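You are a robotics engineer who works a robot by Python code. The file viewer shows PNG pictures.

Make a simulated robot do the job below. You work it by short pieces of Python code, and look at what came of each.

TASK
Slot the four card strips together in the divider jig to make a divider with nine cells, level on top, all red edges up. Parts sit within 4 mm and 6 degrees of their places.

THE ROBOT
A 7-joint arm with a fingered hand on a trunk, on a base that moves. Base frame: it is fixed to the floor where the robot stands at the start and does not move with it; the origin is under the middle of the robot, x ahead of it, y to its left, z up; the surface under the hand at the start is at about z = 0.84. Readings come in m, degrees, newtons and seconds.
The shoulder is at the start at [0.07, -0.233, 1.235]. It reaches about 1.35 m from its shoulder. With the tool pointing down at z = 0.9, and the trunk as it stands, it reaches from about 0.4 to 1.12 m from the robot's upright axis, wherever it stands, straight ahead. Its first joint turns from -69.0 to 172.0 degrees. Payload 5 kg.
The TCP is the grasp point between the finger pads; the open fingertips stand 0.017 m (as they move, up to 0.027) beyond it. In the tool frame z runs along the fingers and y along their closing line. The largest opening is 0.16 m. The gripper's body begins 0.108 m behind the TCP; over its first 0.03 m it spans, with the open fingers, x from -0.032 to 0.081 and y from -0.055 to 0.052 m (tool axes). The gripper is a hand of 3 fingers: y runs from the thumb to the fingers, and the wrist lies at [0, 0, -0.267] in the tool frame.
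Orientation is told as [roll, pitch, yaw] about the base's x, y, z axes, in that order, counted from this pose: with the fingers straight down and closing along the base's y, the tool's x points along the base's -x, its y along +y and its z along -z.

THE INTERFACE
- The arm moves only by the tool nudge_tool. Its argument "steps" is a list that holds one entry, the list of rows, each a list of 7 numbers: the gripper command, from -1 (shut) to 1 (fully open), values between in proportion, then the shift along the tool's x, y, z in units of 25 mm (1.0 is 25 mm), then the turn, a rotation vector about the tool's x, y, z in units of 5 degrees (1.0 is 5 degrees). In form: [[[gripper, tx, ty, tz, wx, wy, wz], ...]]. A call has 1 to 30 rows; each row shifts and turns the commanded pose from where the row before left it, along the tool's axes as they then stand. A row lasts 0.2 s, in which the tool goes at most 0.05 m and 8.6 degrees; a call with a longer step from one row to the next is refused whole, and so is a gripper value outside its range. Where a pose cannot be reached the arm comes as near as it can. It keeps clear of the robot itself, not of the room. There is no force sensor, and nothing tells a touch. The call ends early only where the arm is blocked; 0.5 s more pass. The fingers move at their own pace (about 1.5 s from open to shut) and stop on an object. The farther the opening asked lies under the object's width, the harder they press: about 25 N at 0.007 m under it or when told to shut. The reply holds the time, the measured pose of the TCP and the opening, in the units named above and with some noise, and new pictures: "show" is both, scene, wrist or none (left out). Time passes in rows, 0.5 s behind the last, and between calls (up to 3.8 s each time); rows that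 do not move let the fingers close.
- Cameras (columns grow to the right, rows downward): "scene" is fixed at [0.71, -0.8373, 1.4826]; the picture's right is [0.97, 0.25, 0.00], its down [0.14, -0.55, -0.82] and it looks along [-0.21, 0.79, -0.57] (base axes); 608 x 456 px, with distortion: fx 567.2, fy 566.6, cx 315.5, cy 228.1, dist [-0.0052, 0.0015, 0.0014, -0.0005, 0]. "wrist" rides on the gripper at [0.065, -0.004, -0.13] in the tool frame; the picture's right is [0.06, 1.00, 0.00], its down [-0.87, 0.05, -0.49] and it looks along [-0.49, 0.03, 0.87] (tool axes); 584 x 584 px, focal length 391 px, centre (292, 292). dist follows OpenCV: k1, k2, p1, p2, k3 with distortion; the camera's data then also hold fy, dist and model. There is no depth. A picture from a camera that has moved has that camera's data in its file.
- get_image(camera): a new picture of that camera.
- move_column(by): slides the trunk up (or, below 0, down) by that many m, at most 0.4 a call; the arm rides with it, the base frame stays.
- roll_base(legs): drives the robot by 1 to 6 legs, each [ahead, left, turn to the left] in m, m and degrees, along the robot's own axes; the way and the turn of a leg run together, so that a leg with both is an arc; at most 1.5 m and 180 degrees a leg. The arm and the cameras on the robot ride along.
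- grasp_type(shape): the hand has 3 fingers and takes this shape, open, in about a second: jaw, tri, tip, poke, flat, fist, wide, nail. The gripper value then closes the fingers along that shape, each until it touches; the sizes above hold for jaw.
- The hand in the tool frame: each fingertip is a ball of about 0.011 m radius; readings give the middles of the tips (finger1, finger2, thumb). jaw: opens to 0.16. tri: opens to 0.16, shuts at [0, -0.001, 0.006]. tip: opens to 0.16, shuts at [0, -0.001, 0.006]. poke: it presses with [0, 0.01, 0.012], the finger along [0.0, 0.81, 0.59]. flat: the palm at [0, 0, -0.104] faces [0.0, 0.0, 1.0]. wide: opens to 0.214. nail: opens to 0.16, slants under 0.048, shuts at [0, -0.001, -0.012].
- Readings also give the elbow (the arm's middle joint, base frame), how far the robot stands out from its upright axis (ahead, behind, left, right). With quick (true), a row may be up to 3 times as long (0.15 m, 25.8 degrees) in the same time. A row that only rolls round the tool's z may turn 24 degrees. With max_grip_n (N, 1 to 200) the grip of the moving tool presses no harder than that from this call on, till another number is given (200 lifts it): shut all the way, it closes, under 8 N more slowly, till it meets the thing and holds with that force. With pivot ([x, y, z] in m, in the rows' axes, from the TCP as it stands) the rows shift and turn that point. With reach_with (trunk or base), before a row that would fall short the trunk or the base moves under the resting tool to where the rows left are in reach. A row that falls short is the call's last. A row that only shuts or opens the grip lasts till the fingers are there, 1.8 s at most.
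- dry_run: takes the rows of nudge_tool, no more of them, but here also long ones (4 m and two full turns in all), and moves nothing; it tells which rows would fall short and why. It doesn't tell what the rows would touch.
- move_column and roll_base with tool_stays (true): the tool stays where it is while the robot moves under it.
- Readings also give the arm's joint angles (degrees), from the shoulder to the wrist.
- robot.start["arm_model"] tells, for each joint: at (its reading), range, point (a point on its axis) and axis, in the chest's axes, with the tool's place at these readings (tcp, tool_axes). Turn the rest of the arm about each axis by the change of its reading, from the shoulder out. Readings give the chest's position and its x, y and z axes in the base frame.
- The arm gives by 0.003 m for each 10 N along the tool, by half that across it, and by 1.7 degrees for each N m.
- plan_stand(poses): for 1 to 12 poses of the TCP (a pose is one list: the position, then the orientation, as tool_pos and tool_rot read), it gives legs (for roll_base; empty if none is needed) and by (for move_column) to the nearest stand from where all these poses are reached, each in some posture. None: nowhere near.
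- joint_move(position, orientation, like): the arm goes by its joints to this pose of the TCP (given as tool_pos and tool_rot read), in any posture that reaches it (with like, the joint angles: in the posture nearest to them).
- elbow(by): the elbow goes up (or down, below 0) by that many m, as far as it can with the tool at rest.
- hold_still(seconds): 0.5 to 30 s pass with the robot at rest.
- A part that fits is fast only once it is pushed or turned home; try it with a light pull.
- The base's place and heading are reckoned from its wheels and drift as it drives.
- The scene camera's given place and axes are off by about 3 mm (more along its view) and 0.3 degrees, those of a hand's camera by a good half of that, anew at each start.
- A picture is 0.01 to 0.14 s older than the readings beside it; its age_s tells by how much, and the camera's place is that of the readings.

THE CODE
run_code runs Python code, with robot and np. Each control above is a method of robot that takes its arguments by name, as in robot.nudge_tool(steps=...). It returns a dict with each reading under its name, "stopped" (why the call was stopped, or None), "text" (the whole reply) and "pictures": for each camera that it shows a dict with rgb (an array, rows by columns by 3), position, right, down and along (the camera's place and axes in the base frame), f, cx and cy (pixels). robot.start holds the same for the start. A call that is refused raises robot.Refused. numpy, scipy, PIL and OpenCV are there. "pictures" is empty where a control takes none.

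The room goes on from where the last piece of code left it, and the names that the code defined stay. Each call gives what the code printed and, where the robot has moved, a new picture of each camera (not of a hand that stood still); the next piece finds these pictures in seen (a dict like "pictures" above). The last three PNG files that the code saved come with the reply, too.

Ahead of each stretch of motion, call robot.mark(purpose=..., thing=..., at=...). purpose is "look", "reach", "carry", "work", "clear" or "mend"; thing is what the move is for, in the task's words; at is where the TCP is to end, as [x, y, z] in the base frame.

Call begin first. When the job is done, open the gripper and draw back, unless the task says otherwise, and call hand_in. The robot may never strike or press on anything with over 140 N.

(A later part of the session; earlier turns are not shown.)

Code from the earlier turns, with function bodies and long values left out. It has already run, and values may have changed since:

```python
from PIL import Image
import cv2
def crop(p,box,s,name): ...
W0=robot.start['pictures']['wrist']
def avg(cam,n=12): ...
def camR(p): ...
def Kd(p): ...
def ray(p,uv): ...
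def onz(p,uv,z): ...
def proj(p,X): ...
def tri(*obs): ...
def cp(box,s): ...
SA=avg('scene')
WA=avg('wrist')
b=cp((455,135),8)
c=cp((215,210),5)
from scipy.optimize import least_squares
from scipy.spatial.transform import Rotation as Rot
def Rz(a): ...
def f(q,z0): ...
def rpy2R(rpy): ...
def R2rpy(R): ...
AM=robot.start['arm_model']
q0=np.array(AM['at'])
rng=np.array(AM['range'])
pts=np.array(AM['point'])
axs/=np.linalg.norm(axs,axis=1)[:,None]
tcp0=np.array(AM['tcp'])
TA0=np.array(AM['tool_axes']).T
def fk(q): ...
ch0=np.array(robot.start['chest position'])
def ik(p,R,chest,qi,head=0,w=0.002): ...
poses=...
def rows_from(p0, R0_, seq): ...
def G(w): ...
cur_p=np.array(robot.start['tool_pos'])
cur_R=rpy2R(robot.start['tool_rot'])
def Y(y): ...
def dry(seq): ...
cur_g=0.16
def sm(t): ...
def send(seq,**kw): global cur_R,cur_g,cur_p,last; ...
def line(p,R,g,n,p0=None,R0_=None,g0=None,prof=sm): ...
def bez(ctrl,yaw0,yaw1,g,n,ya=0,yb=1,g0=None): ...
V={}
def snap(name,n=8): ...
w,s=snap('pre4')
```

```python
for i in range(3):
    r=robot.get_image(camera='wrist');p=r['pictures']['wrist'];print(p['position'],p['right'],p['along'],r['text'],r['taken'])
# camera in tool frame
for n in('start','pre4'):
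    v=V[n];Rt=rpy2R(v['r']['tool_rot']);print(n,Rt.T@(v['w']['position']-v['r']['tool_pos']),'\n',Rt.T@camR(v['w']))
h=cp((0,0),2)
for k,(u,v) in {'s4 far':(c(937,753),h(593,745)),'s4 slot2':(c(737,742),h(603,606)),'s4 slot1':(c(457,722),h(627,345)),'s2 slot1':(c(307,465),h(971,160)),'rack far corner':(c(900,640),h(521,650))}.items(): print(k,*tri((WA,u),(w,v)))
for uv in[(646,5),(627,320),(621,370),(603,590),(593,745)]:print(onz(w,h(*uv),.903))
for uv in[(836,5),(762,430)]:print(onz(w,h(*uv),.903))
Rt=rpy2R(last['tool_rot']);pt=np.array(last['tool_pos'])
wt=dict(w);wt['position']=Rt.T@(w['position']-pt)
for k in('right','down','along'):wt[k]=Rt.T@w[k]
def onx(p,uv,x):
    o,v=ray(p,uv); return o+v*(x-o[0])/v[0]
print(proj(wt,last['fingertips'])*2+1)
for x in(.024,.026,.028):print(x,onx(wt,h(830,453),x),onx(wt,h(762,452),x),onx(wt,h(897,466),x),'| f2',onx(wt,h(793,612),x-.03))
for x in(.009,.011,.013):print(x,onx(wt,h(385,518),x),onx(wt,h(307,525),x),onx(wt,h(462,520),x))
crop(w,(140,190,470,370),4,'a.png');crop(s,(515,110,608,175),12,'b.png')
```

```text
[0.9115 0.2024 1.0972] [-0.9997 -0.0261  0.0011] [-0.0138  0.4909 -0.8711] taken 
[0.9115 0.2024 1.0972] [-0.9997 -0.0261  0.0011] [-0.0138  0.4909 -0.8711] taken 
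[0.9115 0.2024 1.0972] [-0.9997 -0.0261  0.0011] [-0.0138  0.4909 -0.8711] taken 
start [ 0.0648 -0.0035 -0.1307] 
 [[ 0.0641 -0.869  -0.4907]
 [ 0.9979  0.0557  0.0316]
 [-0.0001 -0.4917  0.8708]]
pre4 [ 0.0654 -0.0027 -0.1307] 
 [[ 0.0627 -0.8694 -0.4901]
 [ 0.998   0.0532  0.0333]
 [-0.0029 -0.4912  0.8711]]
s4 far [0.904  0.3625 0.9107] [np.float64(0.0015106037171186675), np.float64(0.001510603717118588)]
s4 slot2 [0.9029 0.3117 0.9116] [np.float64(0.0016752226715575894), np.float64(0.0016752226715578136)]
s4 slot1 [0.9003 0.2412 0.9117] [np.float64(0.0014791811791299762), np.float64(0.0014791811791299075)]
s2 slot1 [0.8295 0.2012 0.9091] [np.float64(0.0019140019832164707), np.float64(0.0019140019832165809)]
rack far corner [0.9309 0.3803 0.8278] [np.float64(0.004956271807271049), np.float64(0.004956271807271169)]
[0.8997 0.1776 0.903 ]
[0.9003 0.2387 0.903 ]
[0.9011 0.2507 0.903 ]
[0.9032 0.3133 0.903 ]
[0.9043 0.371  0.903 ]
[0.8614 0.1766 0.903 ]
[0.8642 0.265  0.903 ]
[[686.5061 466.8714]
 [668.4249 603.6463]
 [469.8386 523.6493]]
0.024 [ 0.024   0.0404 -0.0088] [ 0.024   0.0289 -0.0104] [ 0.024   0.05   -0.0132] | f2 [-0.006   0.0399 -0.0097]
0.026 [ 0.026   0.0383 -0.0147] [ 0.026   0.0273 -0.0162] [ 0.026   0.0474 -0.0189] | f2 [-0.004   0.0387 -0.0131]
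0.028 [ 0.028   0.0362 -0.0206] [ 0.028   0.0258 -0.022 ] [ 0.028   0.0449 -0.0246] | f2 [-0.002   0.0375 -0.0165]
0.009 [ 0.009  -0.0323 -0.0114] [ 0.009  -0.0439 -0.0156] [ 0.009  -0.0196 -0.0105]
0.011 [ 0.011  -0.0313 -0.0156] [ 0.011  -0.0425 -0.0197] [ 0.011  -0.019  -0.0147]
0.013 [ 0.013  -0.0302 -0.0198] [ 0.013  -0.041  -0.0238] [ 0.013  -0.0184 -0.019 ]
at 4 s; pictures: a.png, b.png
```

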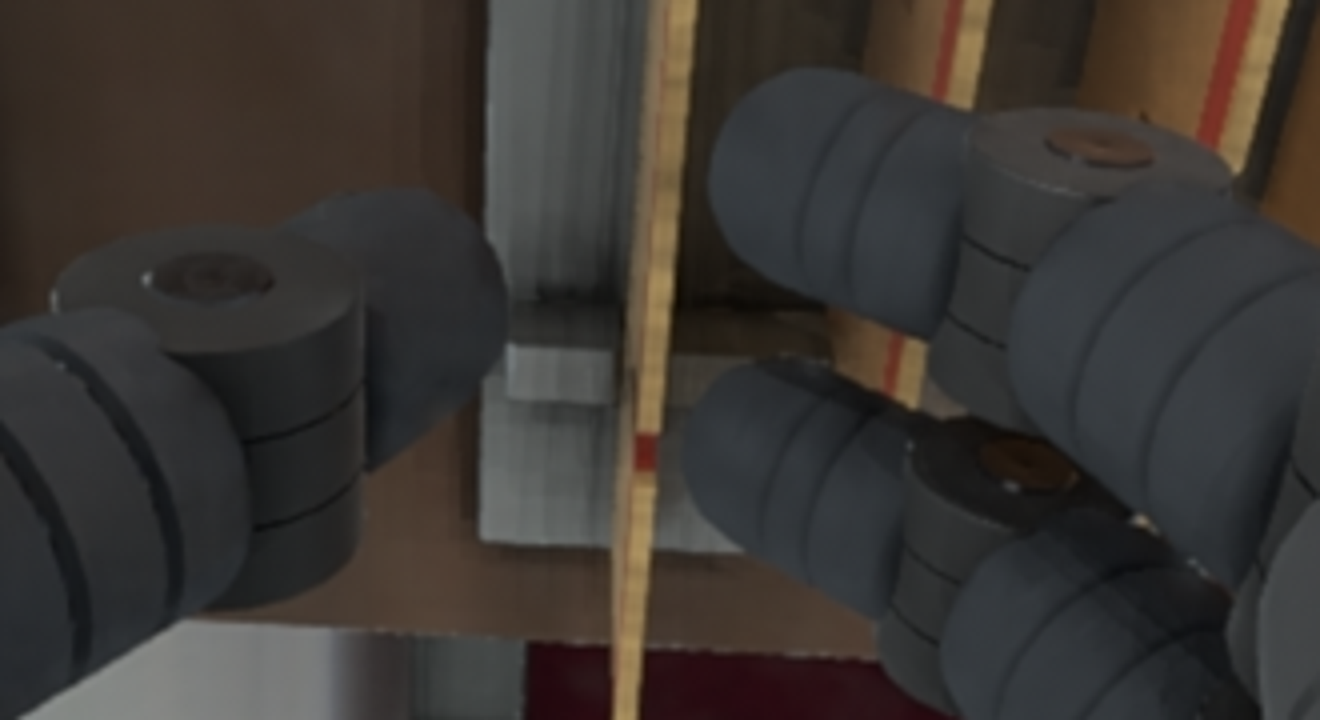

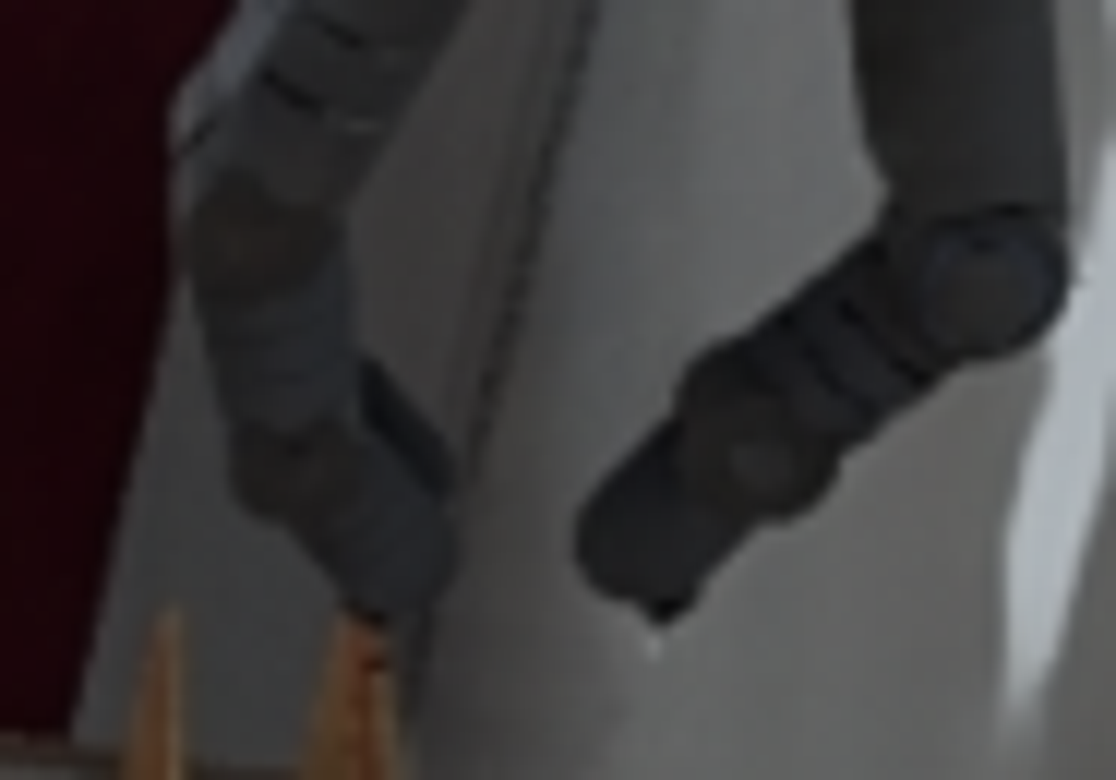

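```python
def crop(p,box,s,name,gam=1.0,pts=None,lines=None):
    a=p['rgb'] if isinstance(p,dict) else p
    a=(np.clip(a,0,255)/255.)**gam*255
    x0,y0,x1,y1=box
    big=cv2.resize(a[y0:y1,x0:x1].astype(np.float32),None,fx=s,fy=s,interpolation=cv2.INTER_CUBIC)
    big=np.ascontiguousarray(np.clip(big,0,255).astype(np.uint8))
    T=lambda u:(int(round(((u[0]+.5-x0)*s-.5)*16)),int(round(((u[1]+.5-y0)*s-.5)*16)))
    for l in (lines or []): cv2.line(big,T(l[0]),T(l[1]),(0,255,255),1,cv2.LINE_AA,4)
    for u in (pts if pts is not None else []): cv2.circle(big,T(u),24,(255,0,255),-1,cv2.LINE_AA,4)
    Image.fromarray(big).save(name)
crop(WA,(225,220,335,370),8,'a.png',.8);crop(WA,(320,225,430,375),8,'b.png',.8);crop(V['pre4']['w'],(250,140,350,385),5,'c.png',.7)
```

```text
at 4 s; pictures: a.png, b.png, c.png
```

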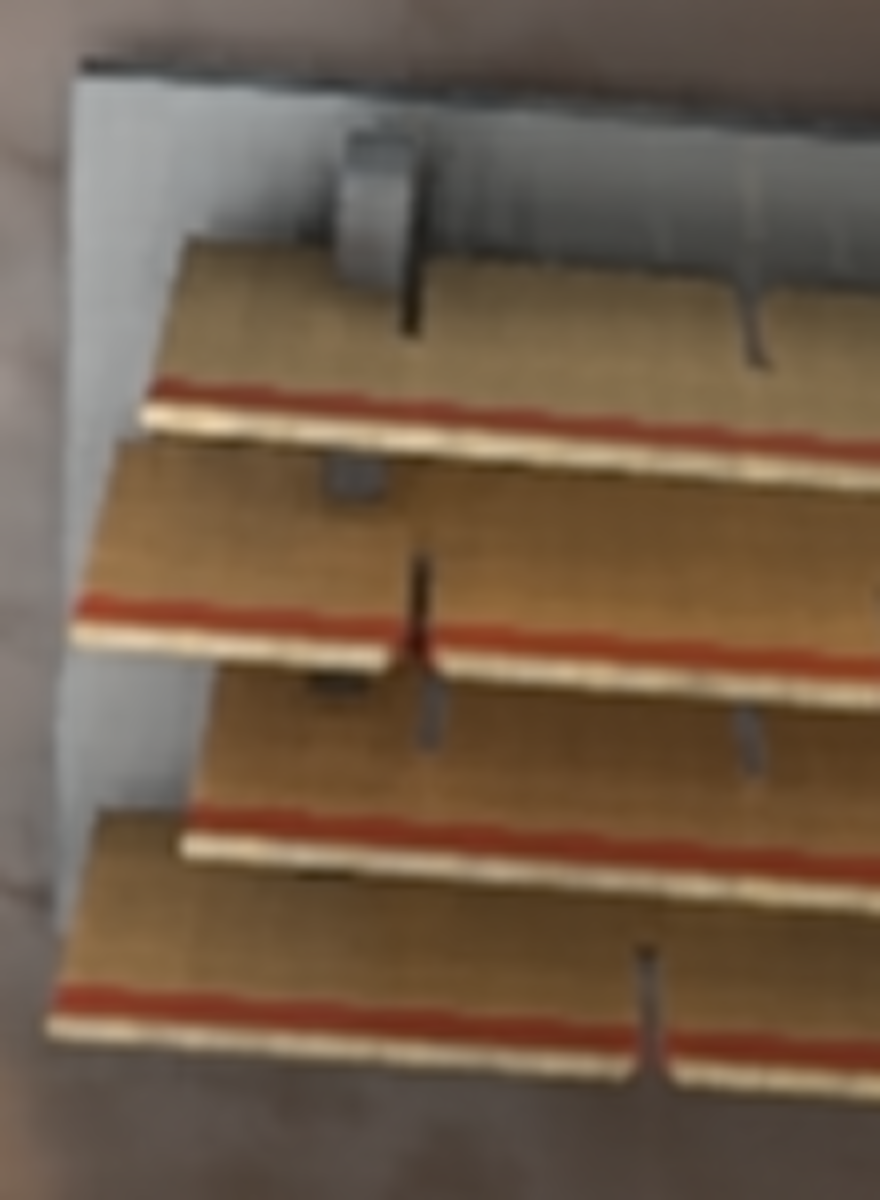

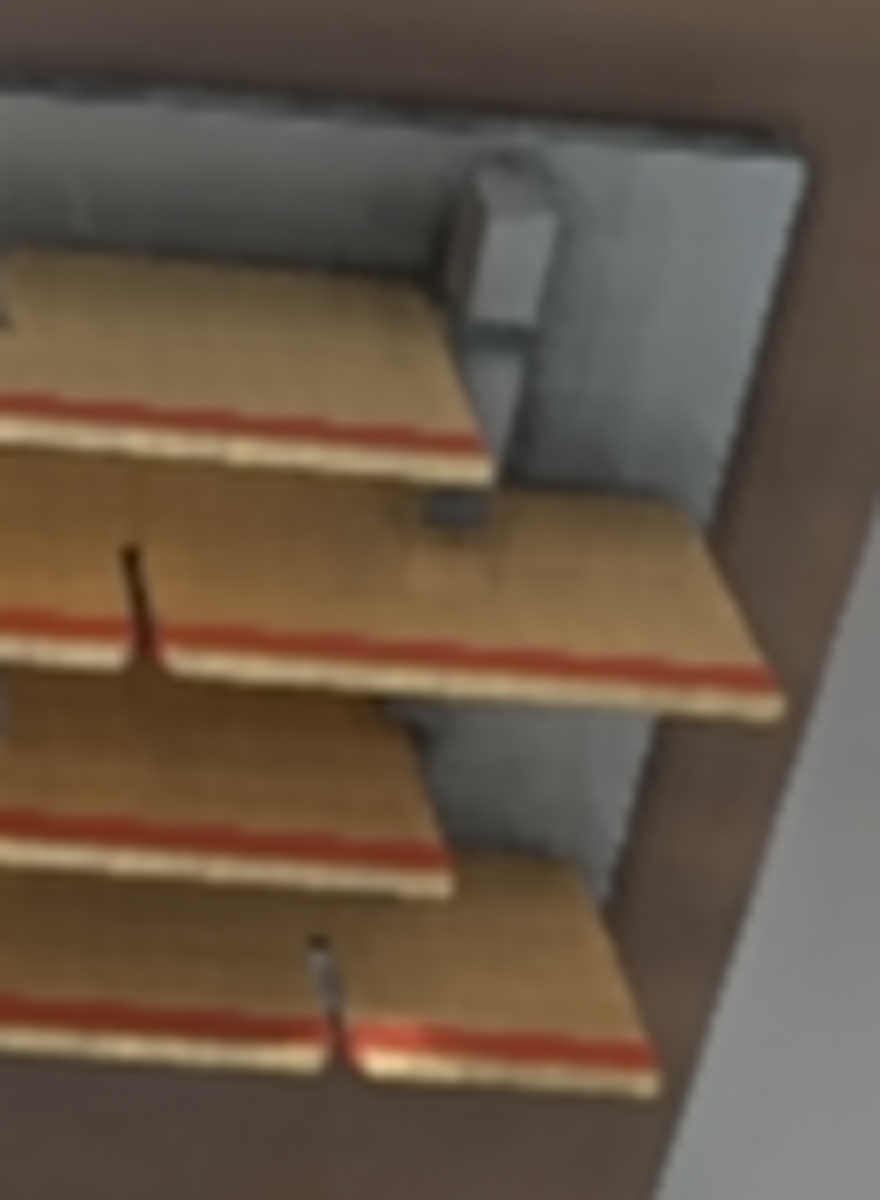

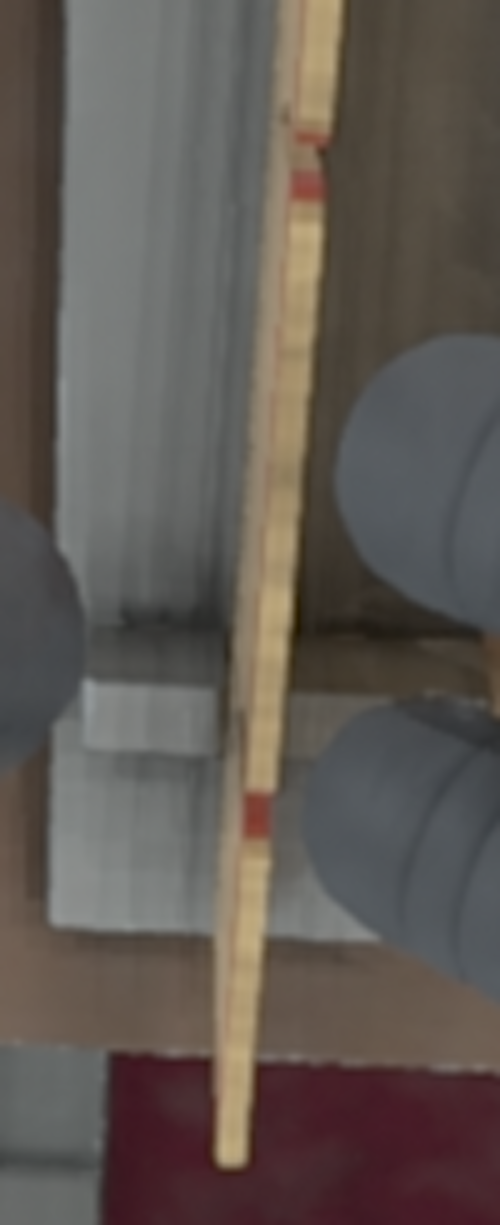

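```python
from scipy.ndimage import map_coordinates, gaussian_filter
PAR={};PRI={}
def par(n,v,s=None,m=None):
    PAR[n]=np.atleast_1d(np.array(v,float))
    if s is not None: PRI[n]=(np.atleast_1d(np.array(v if m is None else m,float)).copy(),np.atleast_1d(np.array(s,float)))
par('wc',[0]*6,[.0017]*3+[.17]*3);par('sc',[0]*6,[.003,.003,.005]+[.3]*3);par('wf',[1],[.003]);par('sf',[1],[.002])
def addview(n): par('v_'+n,[0]*6,[.0005]*3+[.08]*3)
def rv(d): return cv2.Rodrigues(np.radians(np.array(d,float)))[0]
def cam(P,vn,kind):
    p=V[vn][kind];R=V[vn].setdefault('R'+kind,camR(p));o=np.array(p['position'],float)
    if kind=='w':
        d=P['v_'+vn];t=np.array(V[vn]['r']['tool_pos']);Q=rv(d[3:]);o=Q@(o-t)+t+d[:3];R=Q@R
    d=P[kind+'c'];return o+R@d[:3],R@rv(d[3:]),P[kind+'f'][0]
def pj(P,vn,kind,X):
    o,R,fs=cam(P,vn,kind);p=V[vn][kind];Xc=(np.atleast_2d(X)-o)@R;x=Xc[:,0]/Xc[:,2];y=Xc[:,1]/Xc[:,2]
    if kind=='s':
        k1,k2,p1,p2,_=p['dist'];r2=x*x+y*y;k=1+k1*r2+k2*r2*r2
        x,y=x*k+2*p1*x*y+p2*(r2+2*x*x),y*k+p1*(r2+2*y*y)+2*p2*x*y
    return np.c_[x*p['f']*fs+p['cx'],y*p.get('fy',p['f'])*fs+p['cy']]
def cpic(vn,kind,P=None):
    P=P or PAR;o,R,fs=cam(P,vn,kind);p=dict(V[vn][kind]);p.update(position=o,right=R[:,0],down=R[:,1],along=R[:,2],f=p['f']*fs)
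    if 'fy' in p:p['fy']*=fs
    return p
OBS={}
def solve(free=None,verbose=True,use=None):
    names=[n for n in PAR if free is None or n in free];x0=np.concatenate([PAR[n] for n in names]);idx=np.cumsum([0]+[len(PAR[n]) for n in names])
    def unp(x):
        P=dict(PAR);P.update({n:x[idx[i]:idx[i+1]] for i,n in enumerate(names)});return P
    ob={k:o for k,o in OBS.items() if use is None or k in use}
    def f(x):
        P=unp(x);r=[np.ravel(o(P)) for o in ob.values()]
        r=np.concatenate(r);r=np.sign(r)*np.sqrt(2*4*(np.sqrt(1+r*r/4)-1))
        return np.concatenate([r]+[(P[n]-PRI[n][0])/PRI[n][1] for n in names if n in PRI])
    s=least_squares(f,x0,x_scale='jac',max_nfev=40,method='lm');PAR.update({n:v.copy() for n,v in unp(s.x).items()})
    sd=np.sqrt(np.diag(np.linalg.pinv(s.jac.T@s.jac,hermitian=True,rcond=1e-15)))
    if verbose:
        for i,n in enumerate(names):
            if verbose is True or n in verbose: print(n,PAR[n],'+-',sd[idx[i]:idx[i+1]])
        print({k:round(float(np.sqrt(np.mean(np.ravel(o(PAR))**2))),2) for k,o in ob.items()})
# rack + strips
par('zt',[.84],[.005]);par('rack',[.848,.255,-2],[.05,.05,5]);par('rackd',[.008,.08,.115],[.01,.05,.05])
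par('dim',[.218,.158,.06,.004],[.02,.02,.02,.002]) # Llong,Lshort,H,T
par('slots',[-.016,.057,-.0414,.0105],[.01]*4)
for i,(x,y) in enumerate([(-.054,-.018),(-.018,.003),(.018,-.012),(.054,0)]): par('s%d'%(i+1),[x,y,0,0],[.01,.05,.4,1.5])
def Rzz(a): a=np.radians(a);return np.array([[np.cos(a),-np.sin(a),0],[np.sin(a),np.cos(a),0],[0,0,1]])
def rackpt(P,X): return np.atleast_2d(X)@Rzz(P['rack'][2]).T+[P['rack'][0],P['rack'][1],P['zt'][0]+P['rackd'][0]]
def strippt(P,i,X): # X: across, along, up from the bottom
    s=P['s%d'%i];return rackpt(P,np.atleast_2d(X)@(Rzz(s[2])@rv([0,s[3],0])).T+[s[0],s[1],0])
def Ls(P,i): return P['dim'][0] if i%2==0 else P['dim'][1]
def top(i,e): return lambda P:strippt(P,i,[0,e*Ls(P,i)/2,P['dim'][2]])
def bot(i,e,sd=-1): return lambda P:strippt(P,i,[sd*P['dim'][3]/2,e*Ls(P,i)/2,0])
par('mouth',[.0045],[.002])
def slot(i,k,e=0): return lambda P:strippt(P,i,[0,P['slots'][k]*(1 if i==4 else -1)+e*P['mouth'][0],P['dim'][2]])
def rk(sx,sy,g=0): return lambda P:rackpt(P,[sx*P['rackd'][1],sy*P['rackd'][2],-g*P['rackd'][0]])
def ptobs(name,vn,kind,lst,sig):
    uv=np.array([u for f,u in lst]);OBS[name]=lambda P:(pj(P,vn,kind,np.vstack([f(P) for f,u in lst]))-uv)/sig
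addview('start');addview('pre4')
a_=cp((225,220),8);b_=cp((320,225),8);c_=cp((250,140),5)
ptobs('startw','start','w',[(top(1,-1),a_(142,413)),(top(1,1),b_(494,469)),(top(2,-1),a_(72,632)),(top(2,1),b_(785,705)),(slot(2,1),a_(412,657)),(slot(2,0),b_(147,660)),
(top(3,-1),a_(181,845)),(top(3,1),b_(455,885)),(top(4,-1),a_(47,1026)),(top(4,1),b_(661,1083)),(slot(4,0),a_(650,1071)),(slot(4,1),b_(344,1063)),
(rk(-1,-1),a_(75,78)),(rk(-1,1),b_(806,160)),(bot(1,-1),a_(188,238)),(bot(1,1),b_(420,283)),(bot(2,-1),a_(120,441)),(bot(2,1),b_(684,499)),(bot(4,-1),a_(98,812)),(bot(4,1),b_(578,862))],.5)
ptobs('pre4w','pre4','w',[(top(4,1),c_(232,1168)),(slot(4,0,-1),c_(316,132)),(slot(4,0,1),c_(307,200)),(slot(4,1,-1),c_(262,792)),(slot(4,1,1),c_(257,839)),(rk(1,1),c_(48,927)),(slot(2,1,-1),h(982,139)),(slot(2,1,1),h(965,182))],.6)
ptobs('starts','start','s',[(top(1,-1),b(291,478)),(top(1,1),b(319,183)),(top(2,-1),b(444,520)),(top(2,1),b(457,117)),(top(3,-1),b(597,506)),(top(3,1),b(594,206)),(top(4,-1),b(757,568)),(top(4,1),b(727,153)),
(rk(-1,-1),b(140,703)),(rk(-1,1),b(190,274)),(rk(1,-1),b(822,803)),(rk(1,1),b(778,347)),(rk(-1,-1,1),b(138,728)),(rk(1,-1,1),b(817,829)),(bot(1,-1,0),b(254,676)),(bot(2,-1,0),b(402,716)),(bot(3,-1,0),b(549,697)),(bot(4,-1,0),b(706,768))],.5)
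def lineobs(name,vn,kind,lst,sig):
    # lst: (f0,f1,uv array)
    def o(P):
        E=pj(P,vn,kind,np.vstack([np.vstack([f0(P),f1(P)]) for f0,f1,u in lst]));r=[]
        for k,(f0,f1,u) in enumerate(lst):
            d=E[2*k+1]-E[2*k];n=np.array([-d[1],d[0]])/np.hypot(*d);r.append((np.atleast_2d(u)-E[2*k])@n/sig)
        return np.concatenate(r)
    OBS[name]=o
lineobs('pre4l','pre4','w',[(top(4,-1),top(4,1),[h(649,5)]),(top(3,-1),top(3,1),[h(837,5),h(764,420)]),(top(2,-1),top(2,1),[h(1016,5),h(900,460)]),(top(1,-1),top(1,1),[h(1160,128),h(1012,520)])],.7)
solve()
def edgefind(img,u,n,rng_=3,pol=None):
    t=np.arange(-rng_-1,rng_+1.01,.25);tt=np.array([-n[1],n[0]]);pr=0
    for k in(-1,0,1):
        q=u[None]+t[:,None]*n+k*tt*.7;pr=pr+np.stack([map_coordinates(img[...,ch],[q[:,1],q[:,0]],order=1,mode='nearest') for ch in range(3)],1)/3
    g=pr[4:]-pr[:-4];tg=t[2:-2];m=np.linalg.norm(g,axis=1) if pol is None else np.maximum(g@np.array(pol,float),0)
    i=np.argmax(m[2:-2])+2;lo,hi=max(i-4,0),min(i+5,len(m));ww=np.maximum(m[lo:hi]-.5*m[i],0)
    return u+n*(ww@tg[lo:hi]/max(ww.sum(),1e-9)),m[i]
def toolpt(vn,X):
    r=V[vn]['r'];return np.atleast_2d(X)@rpy2R(r['tool_rot']).T+r['tool_pos']
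def ballfit(vn,k,a0,a1,off=(0,0)):
    p=V[vn]['w'];C_=toolpt(vn,V[vn]['r']['fingertips'][k])[0];o=p['position'];d=C_-o;D=np.linalg.norm(d);d/=D;R=camR(p)
    e1=np.cross(R[:,1],d);e1/=np.linalg.norm(e1);e2=np.cross(d,e1);u0=proj(p,C_)[0];out=[]
    for an in np.radians(np.arange(a0,a1+1,8)):
        u=proj(p,C_+.011*(np.cos(an)*e1+np.sin(an)*e2))[0];n=(u-u0)/np.linalg.norm(u-u0)
        q,m=edgefind(p['rgb'],u+off,n,4);out.append(q)
    return np.array(out)
E=[ballfit('pre4',0,130,270,(3,1)),ballfit('pre4',1,130,250,(3,1)),ballfit('pre4',2,-90,40,(3,1))]
crop(V['pre4']['w'],(200,190,400,350),6,'a.png',.7,pts=np.vstack(E))
```

```text
wc [ 0.0011 -0.0014  0.0003 -0.0393  0.0778 -0.0299] +- [0.001  0.0011 0.0015 0.1204 0.1199 0.1333]
sc [-0.0014 -0.0031  0.0011  0.1058 -0.5155  0.0481] +- [0.0025 0.0025 0.0043 0.131  0.125  0.184 ]
wf [0.9985] +- [0.0027]
sf [1.0005] +- [0.0019]
zt [0.8417] +- [0.002]
rack [ 0.8472  0.2574 -1.4433] +- [0.0008 0.0008 0.1766]
rackd [0.0084 0.0802 0.1142] +- [0.001  0.0004 0.0005]
dim [0.216  0.1562 0.059  0.0033] +- [0.0009 0.0007 0.0006 0.0011]
slots [-0.0138  0.0577 -0.0414  0.0105] +- [0.0003 0.0004 0.01   0.01  ]
s1 [-0.0533 -0.0185 -0.457  -0.3361] +- [0.0007 0.0005 0.1957 0.6172]
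s2 [-0.0182  0.0017  0.1551 -0.019 ] +- [0.0006 0.0005 0.1689 0.604 ]
s3 [ 0.0173 -0.0105 -0.279  -0.0639] +- [0.0009 0.0006 0.2081 0.8358]
s4 [ 0.0536 -0.0001 -0.0359 -0.6117] +- [0.0007 0.0005 0.1516 0.6365]
mouth [0.0036] +- [0.0001]
v_start [ 0.      0.0001  0.0002  0.0056 -0.0125 -0.0183] +- [0.0005 0.0005 0.0005 0.0764 0.0769 0.0722]
v_pre4 [ 0.     -0.0001 -0.0002  0.0036  0.0012  0.0299] +- [0.0005 0.0005 0.0005 0.0778 0.0791 0.0725]
{'startw': 0.55, 'pre4w': 1.64, 'starts': 0.65, 'pre4l': 1.18}
at 4 s; pictures: a.png
```

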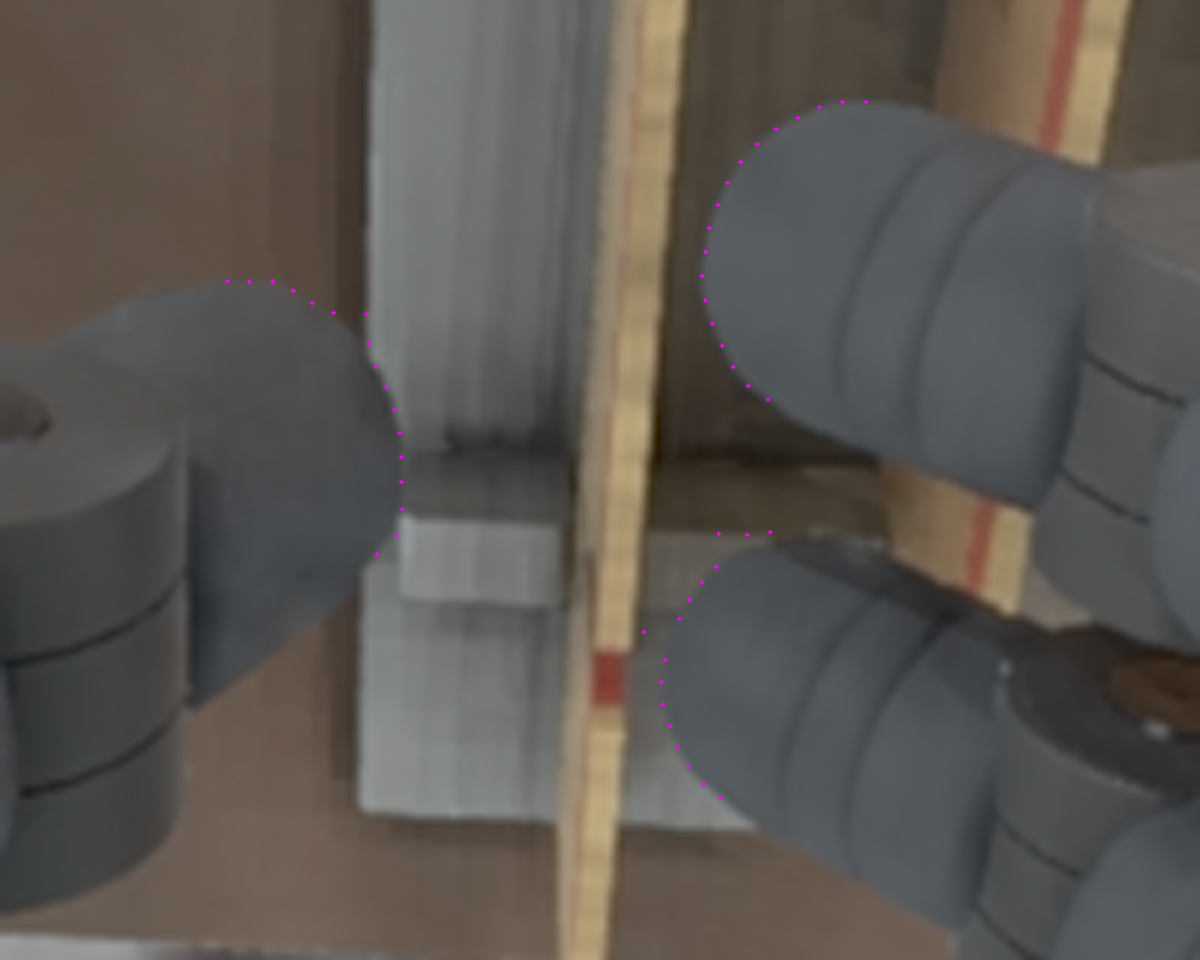

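```python
print(OBS['pre4w'](PAR)*.6,OBS['pre4l'](PAR)*.7)
par('br',[.011,.011],[.0005,.0005])
def ballobs(vn,Es):
    par('b_'+vn,[0]*9,[.0004]*9)
    def o(P):
        oo,R,fs=cam(P,vn,'w');d=P['v_'+vn];t=np.array(V[vn]['r']['tool_pos']);r=[]
        for k,e in enumerate(Es):
            if e is None: continue
            C_=toolpt(vn,np.array(V[vn]['r']['fingertips'][k])+P['b_'+vn][3*k:3*k+3])[0];C_=rv(d[3:])@(C_-t)+t+d[:3]
            v=np.c_[(e-292)/(390.6*fs),np.ones(len(e))]@R.T;v/=np.linalg.norm(v,axis=1)[:,None]
            r.append((np.linalg.norm(np.cross(v,C_-oo),axis=1)-P['br'][int(k==2)])/.0003)
        return np.concatenate(r)
    OBS['ball'+vn]=o
ballobs('pre4',[E[0],E[1][[0,1,2,3,4,5,6,7,9,10,11]],E[2][[0,1,2,3,4,5,8,9,10,11,12,13]]])
solve()
for i in(1,2,3,4):print(i,top(i,-1)(PAR),top(i,1)(PAR))
print(OBS['pre4w'](PAR)*.6)
```

```text
[[ 0.2697 -0.9376]
 [-0.6579 -1.2524]
 [-0.0627  0.8996]
 [-0.0161 -0.4454]
 [ 0.1359  1.2423]
 [ 0.1286  0.1752]
 [-0.6533  1.1504]
 [ 2.7551 -0.8036]] [ 0.4814 -0.2555 -0.0736  0.0959 -1.1247 -0.8631  1.5649]
wc [-0.0013 -0.0011 -0.0007 -0.1039  0.2137 -0.0148] +- [0.0004 0.0004 0.0012 0.1144 0.104  0.1296]
sc [-0.0013 -0.0025 -0.0014  0.1026 -0.4975  0.0201] +- [0.0025 0.0024 0.0041 0.1264 0.1246 0.1814]
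wf [0.9981] +- [0.0027]
sf [1.0001] +- [0.0019]
zt [0.8418] +- [0.0015]
rack [ 0.8485  0.2571 -1.4205] +- [0.0006 0.0007 0.1728]
rackd [0.0084 0.0804 0.1146] +- [0.001  0.0004 0.0005]
dim [0.2169 0.1568 0.0591 0.0033] +- [0.0008 0.0007 0.0006 0.0011]
slots [-0.0139  0.0579 -0.0414  0.0105] +- [0.0003 0.0004 0.01   0.01  ]
s1 [-0.0535 -0.0187 -0.4572 -0.3742] +- [0.0007 0.0005 0.1954 0.6187]
s2 [-0.0182  0.0017  0.1495  0.0103] +- [0.0006 0.0005 0.1694 0.6047]
s3 [ 0.0173 -0.0106 -0.2757  0.0111] +- [0.0009 0.0006 0.208  0.8359]
s4 [ 0.0539 -0.     -0.0412 -0.5349] +- [0.0007 0.0005 0.152  0.6381]
mouth [0.0036] +- [0.0001]
v_start [ 0.0002  0.0005  0.0003  0.0403 -0.0416  0.0231] +- [0.0005 0.0005 0.0005 0.075  0.0749 0.0704]
v_pre4 [-0.0002 -0.0005 -0.0004 -0.014   0.0055  0.0185] +- [0.0005 0.0005 0.0005 0.0775 0.079  0.0724]
br [0.0104 0.0111] +- [0.0002 0.0003]
b_pre4 [ 0.0004  0.      0.0002  0.      0.0001  0.     -0.0003  0.0004 -0.0001] +- [0.0003 0.0003 0.0004 0.0003 0.0003 0.0004 0.0003 0.0003 0.0004]
{'startw': 0.61, 'pre4w': 1.64, 'starts': 0.65, 'pre4l': 1.17, 'ballpre4': 0.34}
1 [[0.7916 0.1614 0.9093]] [[0.7968 0.3181 0.9093]]
2 [[0.828  0.1508 0.9093]] [[0.8328 0.3677 0.9093]]
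3 [[0.8633 0.1677 0.9093]] [[0.8679 0.3245 0.9093]]
4 [[0.8991 0.1473 0.9093]] [[0.9046 0.3642 0.9093]]
[[ 0.2066 -1.0224]
 [-0.6236 -1.2203]
 [-0.0351  0.9128]
 [-0.0392 -0.5513]
 [ 0.1083  1.1201]
 [ 0.154   0.1141]
 [-0.6202  1.0759]
 [ 2.7814 -0.9063]]
at 4 s; pictures: none, as the robot has not moved
```

```python
def toolcam(vn):
    p=cpic(vn,'w');r=V[vn]['r'];d=PAR['v_'+vn];Rt=rv(d[3:])@rpy2R(r['tool_rot']);pt=np.array(r['tool_pos'])+d[:3]
    q=dict(p);q['position']=Rt.T@(p['position']-pt)
    for k in('right','down','along'):q[k]=Rt.T@p[k]
    return q
wt=toolcam('pre4');print(wt['position'])
for x in(.024,.025,.026,.027):print(x,onx(wt,h(830,453),x),'| f2',onx(wt,h(793,612),x-.03),'pip',onx(wt,h(1046,567),x+.001))
d6=cp((200,190),6)
print('f1 link mid',onx(wt,d6((1095+1035)/2,(172+508)/2),.015))
print('f2 link mid',onx(wt,d6((1030+960)/2,(620+930)/2),-.015))
for x in(.010,.011,.012):print(x,onx(wt,h(385,518),x))
sp=cpic('pre4','s');e=cp((515,110),12)
Rt=rpy2R(last['tool_rot']);pt=np.array(last['tool_pos'])
st=dict(sp);st['position']=Rt.T@(sp['position']-pt)
for k in('right','down','along'):st[k]=Rt.T@sp[k]
for n,u,x in[('f1 ball',(393,556),.015),('f1 kn',(293,466),.025),('f1 pip',(262,232),.026),('th ball',(640,538),0),('th kn',(755,460),.011),('th pip',(985,280),.013),('th nail',(660,622),0)]:print(n,onx(st,e(*u),x))
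crop(V['pre4']['s'],(520,125,595,170),16,'a.png',.6,pts=proj(st,last['fingertips']))
crop(V['pre4']['w'],(60,220,290,390),5,'b.png',.6)
```

```text
[ 0.0666 -0.0041 -0.1307]
0.024 [ 0.024   0.0408 -0.0056] | f2 [-0.006   0.0399 -0.0081] pip [ 0.025   0.056  -0.0464]
0.025 [ 0.025   0.0398 -0.0085] | f2 [-0.005   0.0393 -0.0098] pip [ 0.026   0.0546 -0.0484]
0.026 [ 0.026   0.0387 -0.0115] | f2 [-0.004   0.0387 -0.0115] pip [ 0.027   0.0532 -0.0504]
0.027 [ 0.027   0.0377 -0.0144] | f2 [-0.003   0.038  -0.0132] pip [ 0.028   0.0517 -0.0524]
f1 link mid [ 0.015   0.0301 -0.0032]
f2 link mid [-0.015   0.0305 -0.0042]
0.01 [ 0.01   -0.0333 -0.0113]
0.011 [ 0.011  -0.0327 -0.0134]
0.012 [ 0.012  -0.0322 -0.0156]
f1 ball [0.015  0.0198 0.0076]
f1 kn [ 0.025   0.0396 -0.011 ]
f1 pip [ 0.026   0.0526 -0.0514]
th ball [ 0.     -0.0191  0.006 ]
th kn [ 0.011  -0.0312 -0.0154]
th pip [ 0.013  -0.0565 -0.0517]
th nail [ 0.     -0.0257  0.0207]
at 4 s; pictures: a.png, b.png
```

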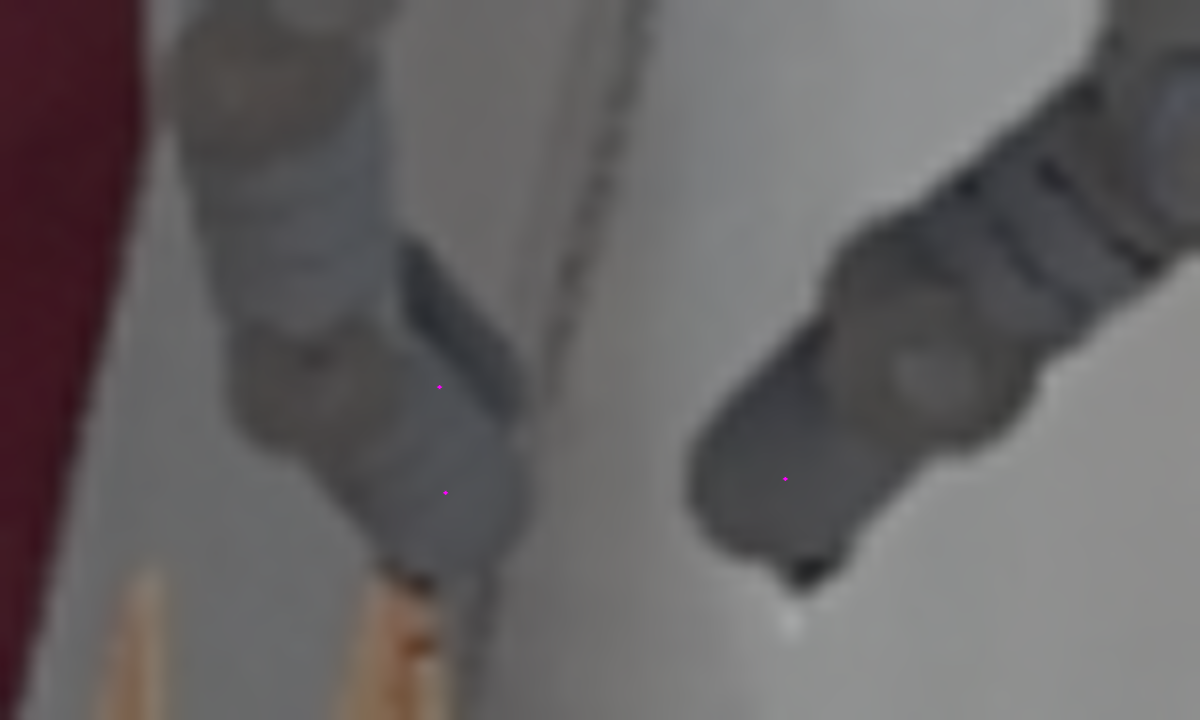

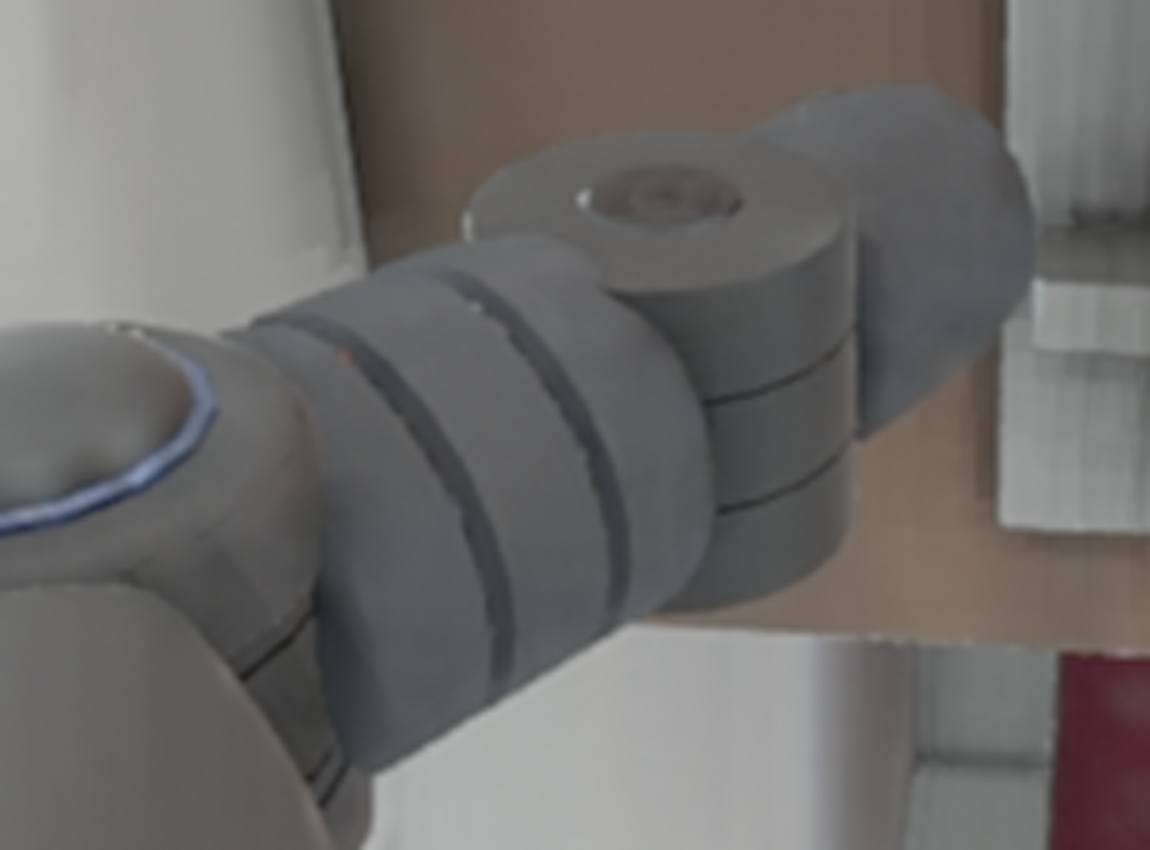

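```python
def resync(vn=None):
    global cur_p,cur_R
    r=last;cur_p=np.array(r['tool_pos'],float);cur_R=rpy2R(r['tool_rot'])
    if vn: d=PAR['v_'+vn];cur_p=cur_p+d[:3];cur_R=rv(d[3:])@cur_R
resync('pre4')
send(line([0.9029,0.266,0.918],Y(88.5),0.009,7))
w,s=snap('at4');addview('at4')
ls=[pj(PAR,'at4','w',np.vstack([strippt(PAR,i,[sd*.0017,e*Ls(PAR,i)/2*(1 if e>0 else .5),PAR['dim'][2]]) for e in(-1,1)])) for i in(3,4) for sd in(-1,1)]
crop(w,(190,0,480,440),3,'a.png',.7,lines=ls);crop(s,(505,120,600,220),10,'b.png',.6)
```

```text
cmd [0.9029 0.266  0.918 ] [ 0.   0.  88.5] | meas [0.9024, 0.2679, 0.9193] [0.1, 0.1, 88.6] w 0.0098 stop None t 6.1
[[0.0156, 0.0155, 0.0059], [-0.0151, 0.016, 0.0066], [0.0, -0.0169, 0.0047]] [107.7, -18.1, -128.5, 49.9, -64.8, 40.4, -17.1] [0.0072, 0.0005, 1.2349] [-0.0029, 0.0015, -0.2]
at 6 s; pictures: scene, wrist, a.png, b.png
```

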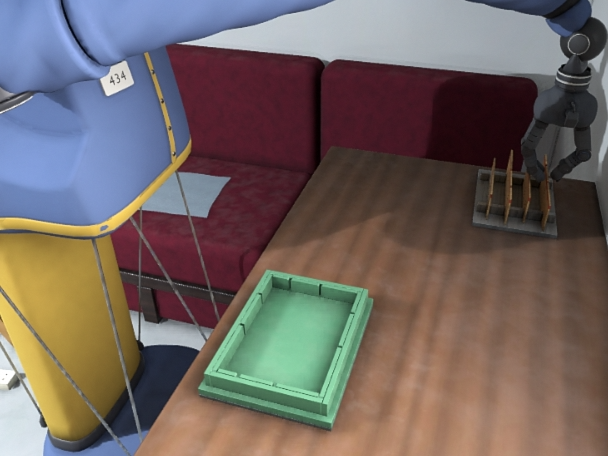

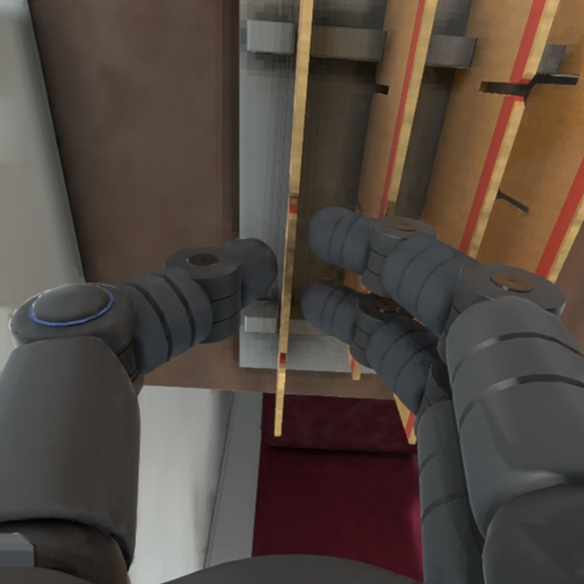

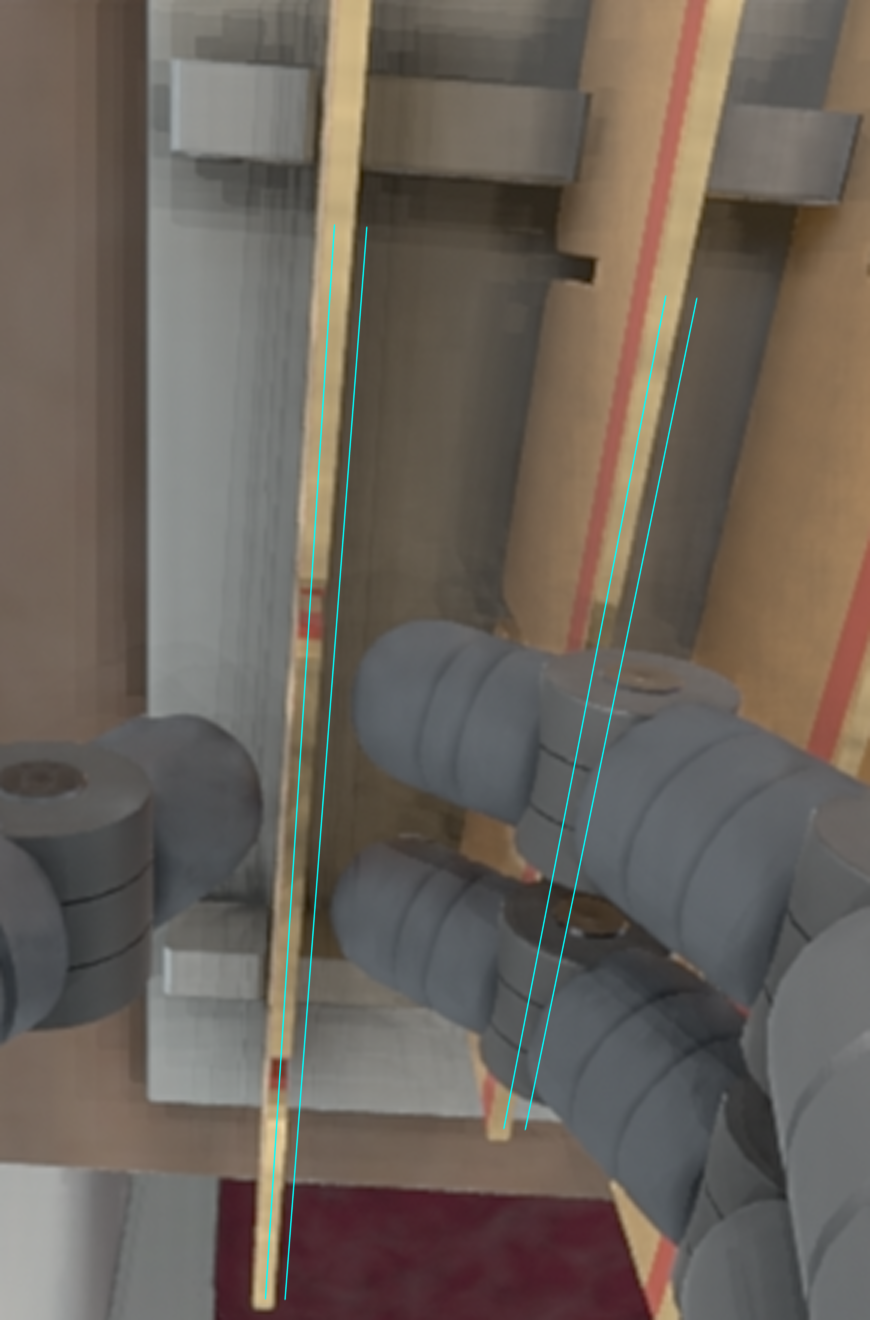

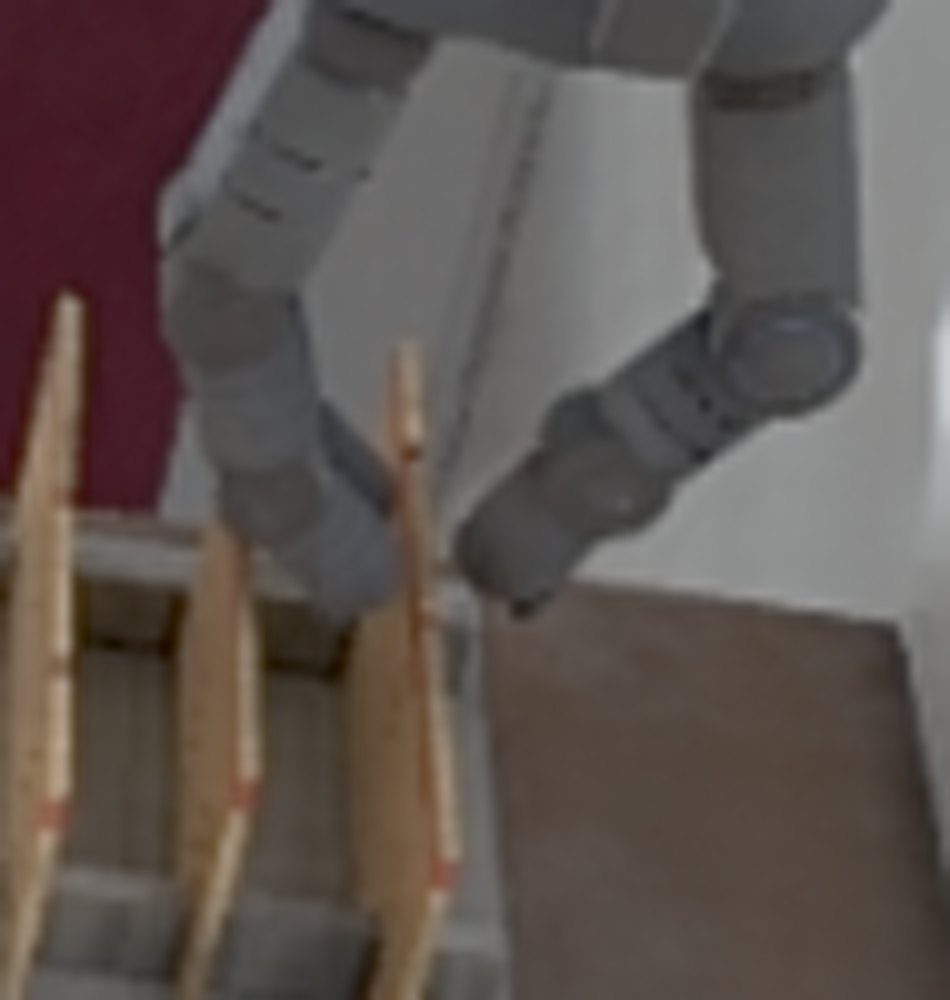

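```python
for n in('start','pre4','at4'):
    v=V[n];Rt=rpy2R(v['r']['tool_rot']);print(n,Rt.T@(v['w']['position']-v['r']['tool_pos']),(Rt.T@camR(v['w'])).ravel())
g_=cp((190,0),3)
ptobs('at4w','at4','w',[(top(4,1),g_(264,1310)),(slot(4,0,-1),g_(312,587)),(slot(4,0,1),g_(309,641)),(slot(4,1,-1),g_(280,1057)),(slot(4,1,1),g_(277,1092)),(rk(1,1),g_(148,1101)),(top(3,1),g_(499,1140))],.7)
lineobs('at4l','at4','w',[(top(4,-1),top(4,1),[g_(352,10),g_(332,300)]),(top(3,-1),top(3,1),[g_(724,10),g_(620,540)]),(top(2,-1),top(2,1),[(552,5),(469,243)])],.7)
E=[ballfit('at4',0,130,270,(3,1)),ballfit('at4',1,130,230,(3,1)),ballfit('at4',2,-90,40,(3,1))]
ballobs('at4',E)
for n in('start','pre4','at4'):PRI['v_'+n]=(np.zeros(6),np.array([.0008]*3+[.1]*3))
solve()
wt=toolcam('at4');print(wt['position'])
def totool(vn,X):
    r=V[vn]['r'];d=PAR['v_'+vn];return (np.atleast_2d(X)-r['tool_pos']-d[:3])@(rv(d[3:])@rpy2R(r['tool_rot']))
for i in(3,4):print(i,totool('at4',top(i,-1)(PAR)),totool('at4',top(i,1)(PAR)))
print(np.array(last['fingertips'])+PAR['b_at4'].reshape(3,3))
print(OBS['at4w'](PAR)*.7,OBS['at4l'](PAR)*.7)
crop(w,(200,190,400,350),6,'a.png',.7,pts=np.vstack(E))
```

```text
start [ 0.0648 -0.0035 -0.1307] [ 0.0641 -0.869  -0.4907  0.9979  0.0557  0.0316 -0.0001 -0.4917  0.8708]
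pre4 [ 0.0654 -0.0027 -0.1307] [ 0.0627 -0.8694 -0.4901  0.998   0.0532  0.0333 -0.0029 -0.4912  0.8711]
at4 [ 0.0659 -0.0034 -0.1303] [ 0.059  -0.8693 -0.4907  0.9983  0.0514  0.029   0.0001 -0.4916  0.8708]
wc [-0.0008 -0.0011 -0.0003 -0.1137  0.1862 -0.0321] +- [0.0004 0.0004 0.0011 0.1155 0.1105 0.1288]
sc [-0.0013 -0.0025 -0.0003  0.1367 -0.4625  0.0746] +- [0.0025 0.0024 0.0041 0.1252 0.1247 0.1805]
wf [0.998] +- [0.0027]
sf [1.0002] +- [0.0019]
zt [0.8419] +- [0.0015]
rack [ 0.8489  0.2576 -1.487 ] +- [0.0006 0.0008 0.1712]
rackd [0.0084 0.0803 0.1146] +- [0.001  0.0004 0.0005]
dim [0.2171 0.157  0.0591 0.0033] +- [0.0008 0.0007 0.0006 0.0011]
slots [-0.0139  0.0576 -0.0414  0.0105] +- [0.0003 0.0003 0.01   0.01  ]
s1 [-0.0534 -0.0186 -0.4377 -0.2829] +- [0.0007 0.0005 0.1947 0.6187]
s2 [-0.018   0.0017  0.0163  0.1149] +- [0.0006 0.0005 0.1666 0.6083]
s3 [ 0.0175 -0.0102 -0.3311  0.0413] +- [0.0009 0.0005 0.1658 0.8276]
s4 [ 0.054   0.0001 -0.0474 -0.6906] +- [0.0007 0.0005 0.1408 0.6348]
mouth [0.0035] +- [0.0001]
v_start [ 0.0005  0.0008  0.0006  0.0589 -0.0402 -0.0299] +- [0.0007 0.0007 0.0007 0.0909 0.0914 0.0817]
v_pre4 [ 0.0005 -0.0001 -0.0005 -0.0003  0.0016 -0.0212] +- [0.0006 0.0005 0.0006 0.0929 0.0964 0.0795]
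br [0.0104 0.0114] +- [0.0001 0.0002]
b_pre4 [ 0.0004  0.0004  0.0001  0.      0.0005 -0.     -0.0006  0.0005 -0.0002] +- [0.0002 0.0002 0.0004 0.0003 0.0002 0.0004 0.0003 0.0003 0.0004]
v_at4 [-0.0009 -0.0008 -0.0003  0.0063 -0.0025  0.0981] +- [0.0005 0.0006 0.0006 0.0919 0.0973 0.0798]
b_at4 [-0.0001 -0.0002 -0.     -0.0001 -0.0009  0.      0.0004  0.0001  0.0002] +- [0.0002 0.0002 0.0004 0.0003 0.0002 0.0004 0.0003 0.0003 0.0004]
{'startw': 0.69, 'pre4w': 1.63, 'starts': 0.62, 'pre4l': 1.32, 'ballpre4': 0.37, 'at4w': 0.56, 'at4l': 3.65, 'ballat4': 1.04}
[ 0.0669 -0.0042 -0.13  ]
3 [[0.0995 0.0355 0.0099]] [[-0.0575  0.0341  0.0096]]
4 [[ 0.1193 -0.0005  0.0098]] [[-0.0978 -0.0014  0.0095]]
[[ 0.0155  0.0153  0.0059]
 [-0.0152  0.0151  0.0066]
 [ 0.0004 -0.0168  0.0049]]
[[-0.1645 -1.0606]
 [ 0.123  -0.3691]
 [-0.1439  0.3235]
 [ 0.1352  0.1631]
 [ 0.3197  0.5278]
 [-0.2554  0.1257]
 [ 0.3784 -0.3013]] [-0.199  -0.0844  0.2039 -0.2457 -1.0427  6.1618]
at 6 s; pictures: a.png
```

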